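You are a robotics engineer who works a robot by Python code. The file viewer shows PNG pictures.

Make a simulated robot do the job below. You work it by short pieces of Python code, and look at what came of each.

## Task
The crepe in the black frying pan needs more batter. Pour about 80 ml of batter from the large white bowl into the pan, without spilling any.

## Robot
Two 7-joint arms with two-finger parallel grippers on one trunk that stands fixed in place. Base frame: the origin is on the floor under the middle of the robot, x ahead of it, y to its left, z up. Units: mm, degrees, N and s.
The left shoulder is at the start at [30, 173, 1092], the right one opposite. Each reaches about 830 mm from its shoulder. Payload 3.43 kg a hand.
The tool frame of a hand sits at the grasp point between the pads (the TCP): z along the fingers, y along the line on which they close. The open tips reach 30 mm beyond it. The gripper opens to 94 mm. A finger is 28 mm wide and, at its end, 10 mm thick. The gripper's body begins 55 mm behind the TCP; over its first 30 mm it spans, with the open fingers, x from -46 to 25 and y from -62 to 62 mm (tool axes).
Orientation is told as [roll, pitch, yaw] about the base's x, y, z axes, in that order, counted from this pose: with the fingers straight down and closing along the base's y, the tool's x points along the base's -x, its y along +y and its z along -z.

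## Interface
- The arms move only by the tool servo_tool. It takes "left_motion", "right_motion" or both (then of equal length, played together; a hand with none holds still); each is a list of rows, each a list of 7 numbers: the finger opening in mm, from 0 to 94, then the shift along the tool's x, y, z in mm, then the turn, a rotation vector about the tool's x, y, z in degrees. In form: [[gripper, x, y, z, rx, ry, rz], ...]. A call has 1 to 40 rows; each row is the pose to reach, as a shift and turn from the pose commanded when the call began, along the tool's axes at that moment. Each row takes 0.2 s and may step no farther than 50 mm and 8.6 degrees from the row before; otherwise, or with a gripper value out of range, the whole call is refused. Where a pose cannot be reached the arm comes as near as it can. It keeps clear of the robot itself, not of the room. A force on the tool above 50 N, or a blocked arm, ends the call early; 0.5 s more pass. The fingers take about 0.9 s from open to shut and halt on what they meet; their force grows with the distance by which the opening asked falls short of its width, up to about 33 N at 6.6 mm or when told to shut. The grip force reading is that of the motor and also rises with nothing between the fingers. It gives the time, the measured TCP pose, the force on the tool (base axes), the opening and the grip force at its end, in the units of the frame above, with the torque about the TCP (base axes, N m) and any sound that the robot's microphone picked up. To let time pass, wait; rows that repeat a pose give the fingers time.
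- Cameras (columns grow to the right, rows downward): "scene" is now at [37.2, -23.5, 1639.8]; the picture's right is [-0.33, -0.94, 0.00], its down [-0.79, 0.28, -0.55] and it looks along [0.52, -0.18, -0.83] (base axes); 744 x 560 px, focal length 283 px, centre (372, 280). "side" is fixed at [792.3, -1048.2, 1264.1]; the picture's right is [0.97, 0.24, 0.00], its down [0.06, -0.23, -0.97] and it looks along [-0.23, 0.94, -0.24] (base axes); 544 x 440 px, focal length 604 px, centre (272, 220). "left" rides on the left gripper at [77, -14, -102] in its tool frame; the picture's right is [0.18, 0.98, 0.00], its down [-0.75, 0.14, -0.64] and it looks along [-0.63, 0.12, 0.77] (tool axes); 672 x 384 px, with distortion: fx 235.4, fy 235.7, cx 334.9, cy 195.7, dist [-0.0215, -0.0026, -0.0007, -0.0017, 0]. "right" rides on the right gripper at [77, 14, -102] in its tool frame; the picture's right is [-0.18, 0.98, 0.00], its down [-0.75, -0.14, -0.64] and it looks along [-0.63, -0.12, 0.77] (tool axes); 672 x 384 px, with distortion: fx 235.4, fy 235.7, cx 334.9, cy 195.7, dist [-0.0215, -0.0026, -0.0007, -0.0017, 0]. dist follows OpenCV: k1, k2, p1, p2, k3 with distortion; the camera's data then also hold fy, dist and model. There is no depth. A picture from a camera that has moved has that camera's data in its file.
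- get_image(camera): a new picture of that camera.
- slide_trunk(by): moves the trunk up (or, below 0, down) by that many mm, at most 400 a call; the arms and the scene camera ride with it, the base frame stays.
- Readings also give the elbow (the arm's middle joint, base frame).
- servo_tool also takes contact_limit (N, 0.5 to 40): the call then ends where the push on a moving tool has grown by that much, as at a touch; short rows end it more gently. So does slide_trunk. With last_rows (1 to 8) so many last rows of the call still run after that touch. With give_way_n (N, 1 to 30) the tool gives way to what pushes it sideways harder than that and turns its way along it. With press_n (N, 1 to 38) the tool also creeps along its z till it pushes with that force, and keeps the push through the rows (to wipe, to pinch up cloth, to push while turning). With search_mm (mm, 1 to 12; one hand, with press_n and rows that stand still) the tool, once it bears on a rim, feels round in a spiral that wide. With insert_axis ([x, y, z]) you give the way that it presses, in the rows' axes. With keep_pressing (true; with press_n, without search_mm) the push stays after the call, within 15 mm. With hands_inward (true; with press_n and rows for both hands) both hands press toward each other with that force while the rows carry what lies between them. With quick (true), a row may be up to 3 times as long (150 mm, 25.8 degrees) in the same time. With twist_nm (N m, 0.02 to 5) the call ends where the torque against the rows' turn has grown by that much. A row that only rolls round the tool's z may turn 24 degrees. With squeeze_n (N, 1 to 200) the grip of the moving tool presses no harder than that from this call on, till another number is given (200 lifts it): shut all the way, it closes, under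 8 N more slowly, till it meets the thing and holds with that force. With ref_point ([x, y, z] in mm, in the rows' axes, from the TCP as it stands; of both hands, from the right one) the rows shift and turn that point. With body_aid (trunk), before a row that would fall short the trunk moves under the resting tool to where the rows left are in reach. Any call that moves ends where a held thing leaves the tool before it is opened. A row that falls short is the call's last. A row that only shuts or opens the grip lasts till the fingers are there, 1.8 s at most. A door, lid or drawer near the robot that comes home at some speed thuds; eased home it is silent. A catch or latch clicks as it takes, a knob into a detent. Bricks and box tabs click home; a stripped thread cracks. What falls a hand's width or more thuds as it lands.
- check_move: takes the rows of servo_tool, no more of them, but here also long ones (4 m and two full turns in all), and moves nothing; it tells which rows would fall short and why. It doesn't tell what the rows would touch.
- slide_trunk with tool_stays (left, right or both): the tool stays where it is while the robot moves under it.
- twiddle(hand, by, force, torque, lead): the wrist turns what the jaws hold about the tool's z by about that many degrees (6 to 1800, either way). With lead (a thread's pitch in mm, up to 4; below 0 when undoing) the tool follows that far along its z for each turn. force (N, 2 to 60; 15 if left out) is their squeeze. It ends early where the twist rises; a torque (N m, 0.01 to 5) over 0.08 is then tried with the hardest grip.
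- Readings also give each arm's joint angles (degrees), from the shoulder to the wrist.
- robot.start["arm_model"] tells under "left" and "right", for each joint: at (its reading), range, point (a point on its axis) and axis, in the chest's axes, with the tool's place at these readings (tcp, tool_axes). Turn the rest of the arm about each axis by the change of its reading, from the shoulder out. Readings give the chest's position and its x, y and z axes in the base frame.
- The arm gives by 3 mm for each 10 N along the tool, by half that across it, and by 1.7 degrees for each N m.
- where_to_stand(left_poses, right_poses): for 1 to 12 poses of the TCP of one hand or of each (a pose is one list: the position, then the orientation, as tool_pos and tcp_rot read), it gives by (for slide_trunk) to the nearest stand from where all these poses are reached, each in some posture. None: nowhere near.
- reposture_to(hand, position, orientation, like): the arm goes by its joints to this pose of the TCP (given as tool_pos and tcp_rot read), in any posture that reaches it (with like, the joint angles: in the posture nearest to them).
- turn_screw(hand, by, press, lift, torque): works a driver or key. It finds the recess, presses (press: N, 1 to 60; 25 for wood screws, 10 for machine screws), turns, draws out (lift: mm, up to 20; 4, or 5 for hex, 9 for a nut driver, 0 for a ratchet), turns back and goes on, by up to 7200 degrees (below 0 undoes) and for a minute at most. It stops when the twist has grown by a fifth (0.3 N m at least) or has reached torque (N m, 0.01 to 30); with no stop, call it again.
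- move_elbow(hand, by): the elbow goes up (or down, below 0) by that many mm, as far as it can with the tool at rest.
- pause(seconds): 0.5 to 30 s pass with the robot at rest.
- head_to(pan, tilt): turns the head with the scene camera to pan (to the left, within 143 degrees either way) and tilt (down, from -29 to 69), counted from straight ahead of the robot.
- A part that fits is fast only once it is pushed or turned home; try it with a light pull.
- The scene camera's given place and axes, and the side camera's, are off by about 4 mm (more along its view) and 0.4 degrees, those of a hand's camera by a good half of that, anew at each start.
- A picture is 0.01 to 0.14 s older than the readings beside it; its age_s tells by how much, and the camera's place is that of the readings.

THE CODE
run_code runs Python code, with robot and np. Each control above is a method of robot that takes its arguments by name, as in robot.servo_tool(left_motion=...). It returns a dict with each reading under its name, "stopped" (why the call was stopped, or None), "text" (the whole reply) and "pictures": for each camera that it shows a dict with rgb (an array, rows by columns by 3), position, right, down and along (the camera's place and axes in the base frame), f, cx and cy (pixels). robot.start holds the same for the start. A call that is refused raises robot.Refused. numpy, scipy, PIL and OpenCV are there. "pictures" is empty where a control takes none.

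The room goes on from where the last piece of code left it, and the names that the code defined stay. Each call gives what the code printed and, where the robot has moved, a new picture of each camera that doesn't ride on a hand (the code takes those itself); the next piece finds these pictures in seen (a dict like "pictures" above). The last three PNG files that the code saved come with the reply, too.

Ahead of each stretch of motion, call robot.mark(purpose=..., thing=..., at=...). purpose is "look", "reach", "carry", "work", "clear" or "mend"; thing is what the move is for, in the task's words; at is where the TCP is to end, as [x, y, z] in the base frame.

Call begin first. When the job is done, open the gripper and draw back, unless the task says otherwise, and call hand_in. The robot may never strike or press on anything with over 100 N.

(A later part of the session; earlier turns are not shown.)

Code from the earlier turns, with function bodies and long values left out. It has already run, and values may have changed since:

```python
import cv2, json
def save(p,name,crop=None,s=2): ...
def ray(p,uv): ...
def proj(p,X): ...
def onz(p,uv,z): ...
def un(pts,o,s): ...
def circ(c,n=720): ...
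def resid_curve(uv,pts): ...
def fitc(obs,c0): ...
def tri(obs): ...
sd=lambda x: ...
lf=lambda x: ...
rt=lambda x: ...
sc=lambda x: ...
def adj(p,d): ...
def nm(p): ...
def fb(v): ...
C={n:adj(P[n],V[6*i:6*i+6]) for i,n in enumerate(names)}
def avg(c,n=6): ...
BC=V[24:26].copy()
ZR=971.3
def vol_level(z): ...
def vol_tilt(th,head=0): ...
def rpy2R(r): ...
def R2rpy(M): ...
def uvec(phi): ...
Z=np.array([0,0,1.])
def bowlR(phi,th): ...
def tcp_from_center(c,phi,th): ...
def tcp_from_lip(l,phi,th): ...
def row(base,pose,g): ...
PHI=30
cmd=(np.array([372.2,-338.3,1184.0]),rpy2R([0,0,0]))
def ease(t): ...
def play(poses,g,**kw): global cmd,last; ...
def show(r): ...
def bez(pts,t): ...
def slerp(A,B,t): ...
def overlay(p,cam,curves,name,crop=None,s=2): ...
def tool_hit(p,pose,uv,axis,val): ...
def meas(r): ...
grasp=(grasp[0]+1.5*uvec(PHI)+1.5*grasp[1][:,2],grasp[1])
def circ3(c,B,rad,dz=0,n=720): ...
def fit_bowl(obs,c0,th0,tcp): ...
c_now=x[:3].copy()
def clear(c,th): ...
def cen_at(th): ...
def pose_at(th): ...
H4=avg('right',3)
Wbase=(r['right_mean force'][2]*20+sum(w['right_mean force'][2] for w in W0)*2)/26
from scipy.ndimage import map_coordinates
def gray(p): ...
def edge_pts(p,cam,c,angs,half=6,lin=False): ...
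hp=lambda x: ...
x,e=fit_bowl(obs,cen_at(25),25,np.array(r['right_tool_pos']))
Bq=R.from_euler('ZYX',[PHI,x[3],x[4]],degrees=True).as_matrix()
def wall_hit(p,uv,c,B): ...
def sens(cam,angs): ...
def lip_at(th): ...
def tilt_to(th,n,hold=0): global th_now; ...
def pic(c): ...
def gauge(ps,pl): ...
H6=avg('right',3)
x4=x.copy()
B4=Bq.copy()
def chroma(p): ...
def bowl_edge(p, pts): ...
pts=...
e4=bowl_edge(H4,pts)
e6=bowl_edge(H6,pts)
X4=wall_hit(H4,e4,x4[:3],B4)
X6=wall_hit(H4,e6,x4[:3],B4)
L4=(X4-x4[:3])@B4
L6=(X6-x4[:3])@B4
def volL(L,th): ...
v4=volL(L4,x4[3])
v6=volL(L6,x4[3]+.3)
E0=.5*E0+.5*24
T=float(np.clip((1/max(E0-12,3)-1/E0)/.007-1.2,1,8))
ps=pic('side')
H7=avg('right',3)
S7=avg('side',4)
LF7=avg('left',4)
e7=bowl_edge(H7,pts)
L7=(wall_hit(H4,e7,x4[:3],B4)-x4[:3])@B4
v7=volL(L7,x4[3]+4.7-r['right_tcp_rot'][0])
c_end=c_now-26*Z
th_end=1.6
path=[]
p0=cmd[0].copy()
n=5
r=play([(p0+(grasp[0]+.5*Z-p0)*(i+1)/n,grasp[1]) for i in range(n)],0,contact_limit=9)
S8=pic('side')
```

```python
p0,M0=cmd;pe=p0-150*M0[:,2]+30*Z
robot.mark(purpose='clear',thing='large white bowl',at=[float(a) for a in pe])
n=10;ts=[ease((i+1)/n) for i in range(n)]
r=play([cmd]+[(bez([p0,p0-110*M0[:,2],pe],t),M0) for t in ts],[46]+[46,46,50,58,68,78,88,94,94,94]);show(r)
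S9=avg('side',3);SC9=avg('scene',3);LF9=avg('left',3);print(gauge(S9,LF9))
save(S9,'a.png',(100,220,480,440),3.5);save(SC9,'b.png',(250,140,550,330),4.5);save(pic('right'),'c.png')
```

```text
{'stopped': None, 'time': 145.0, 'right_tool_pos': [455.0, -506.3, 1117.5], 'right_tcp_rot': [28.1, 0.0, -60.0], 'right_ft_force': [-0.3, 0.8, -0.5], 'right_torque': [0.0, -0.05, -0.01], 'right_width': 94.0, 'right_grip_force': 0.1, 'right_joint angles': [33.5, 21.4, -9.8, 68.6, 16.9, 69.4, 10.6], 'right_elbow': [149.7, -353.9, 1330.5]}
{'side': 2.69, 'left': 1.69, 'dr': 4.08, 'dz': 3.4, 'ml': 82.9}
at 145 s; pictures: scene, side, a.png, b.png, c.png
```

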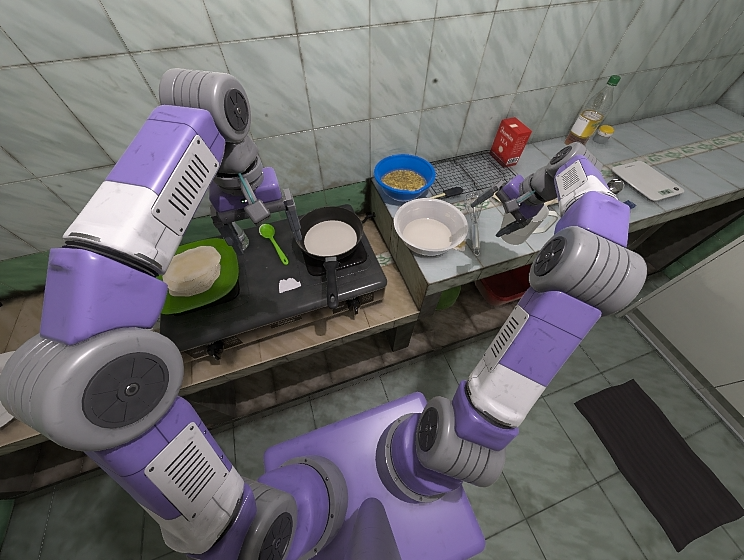

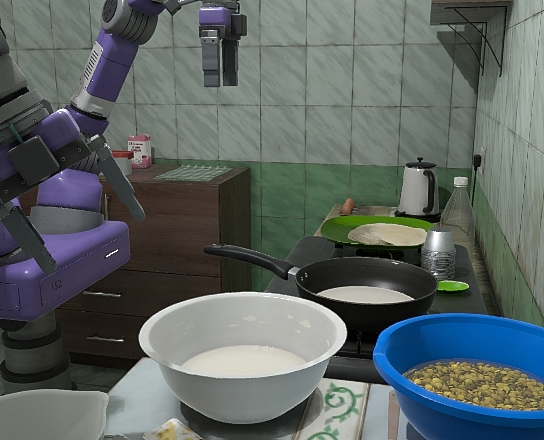

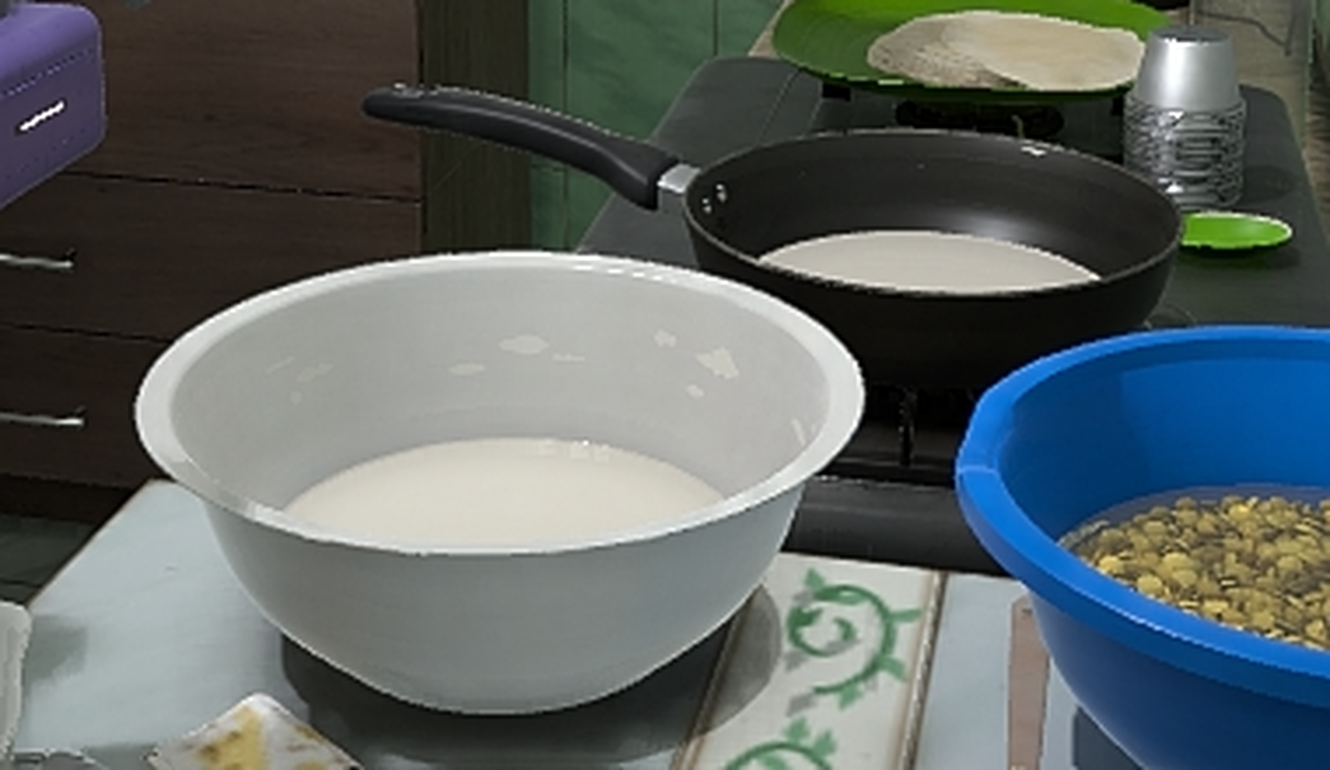

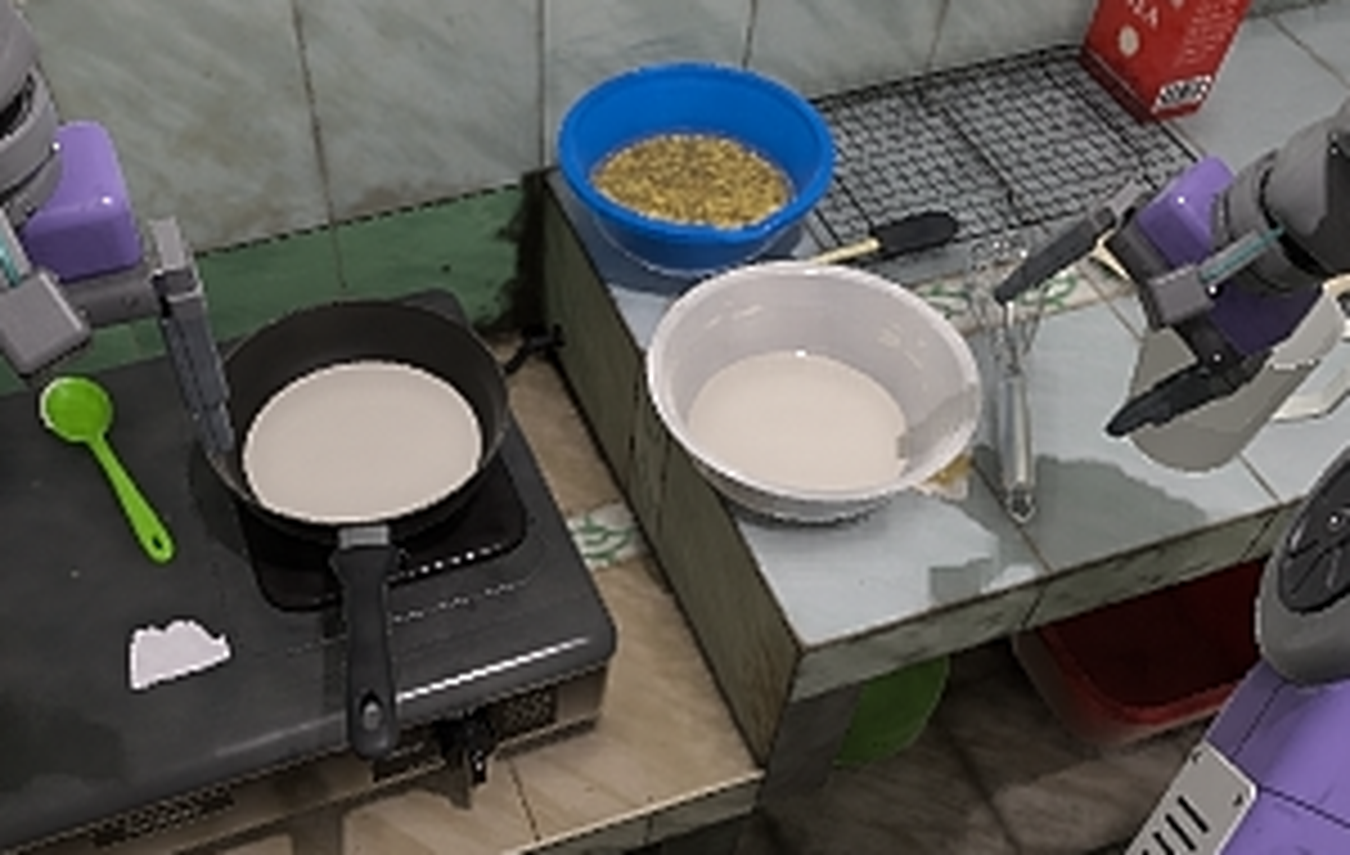

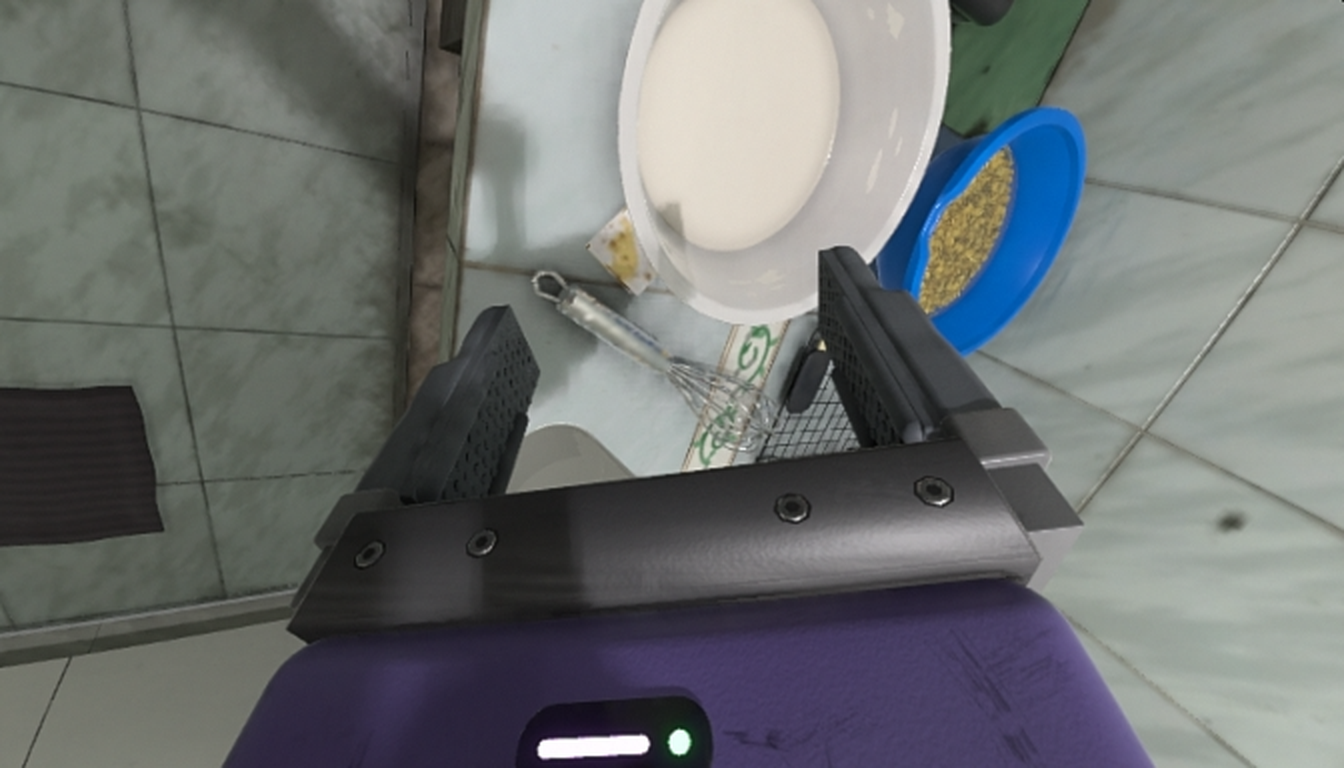

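Request:
hand_in()

```text
Handed in.
```

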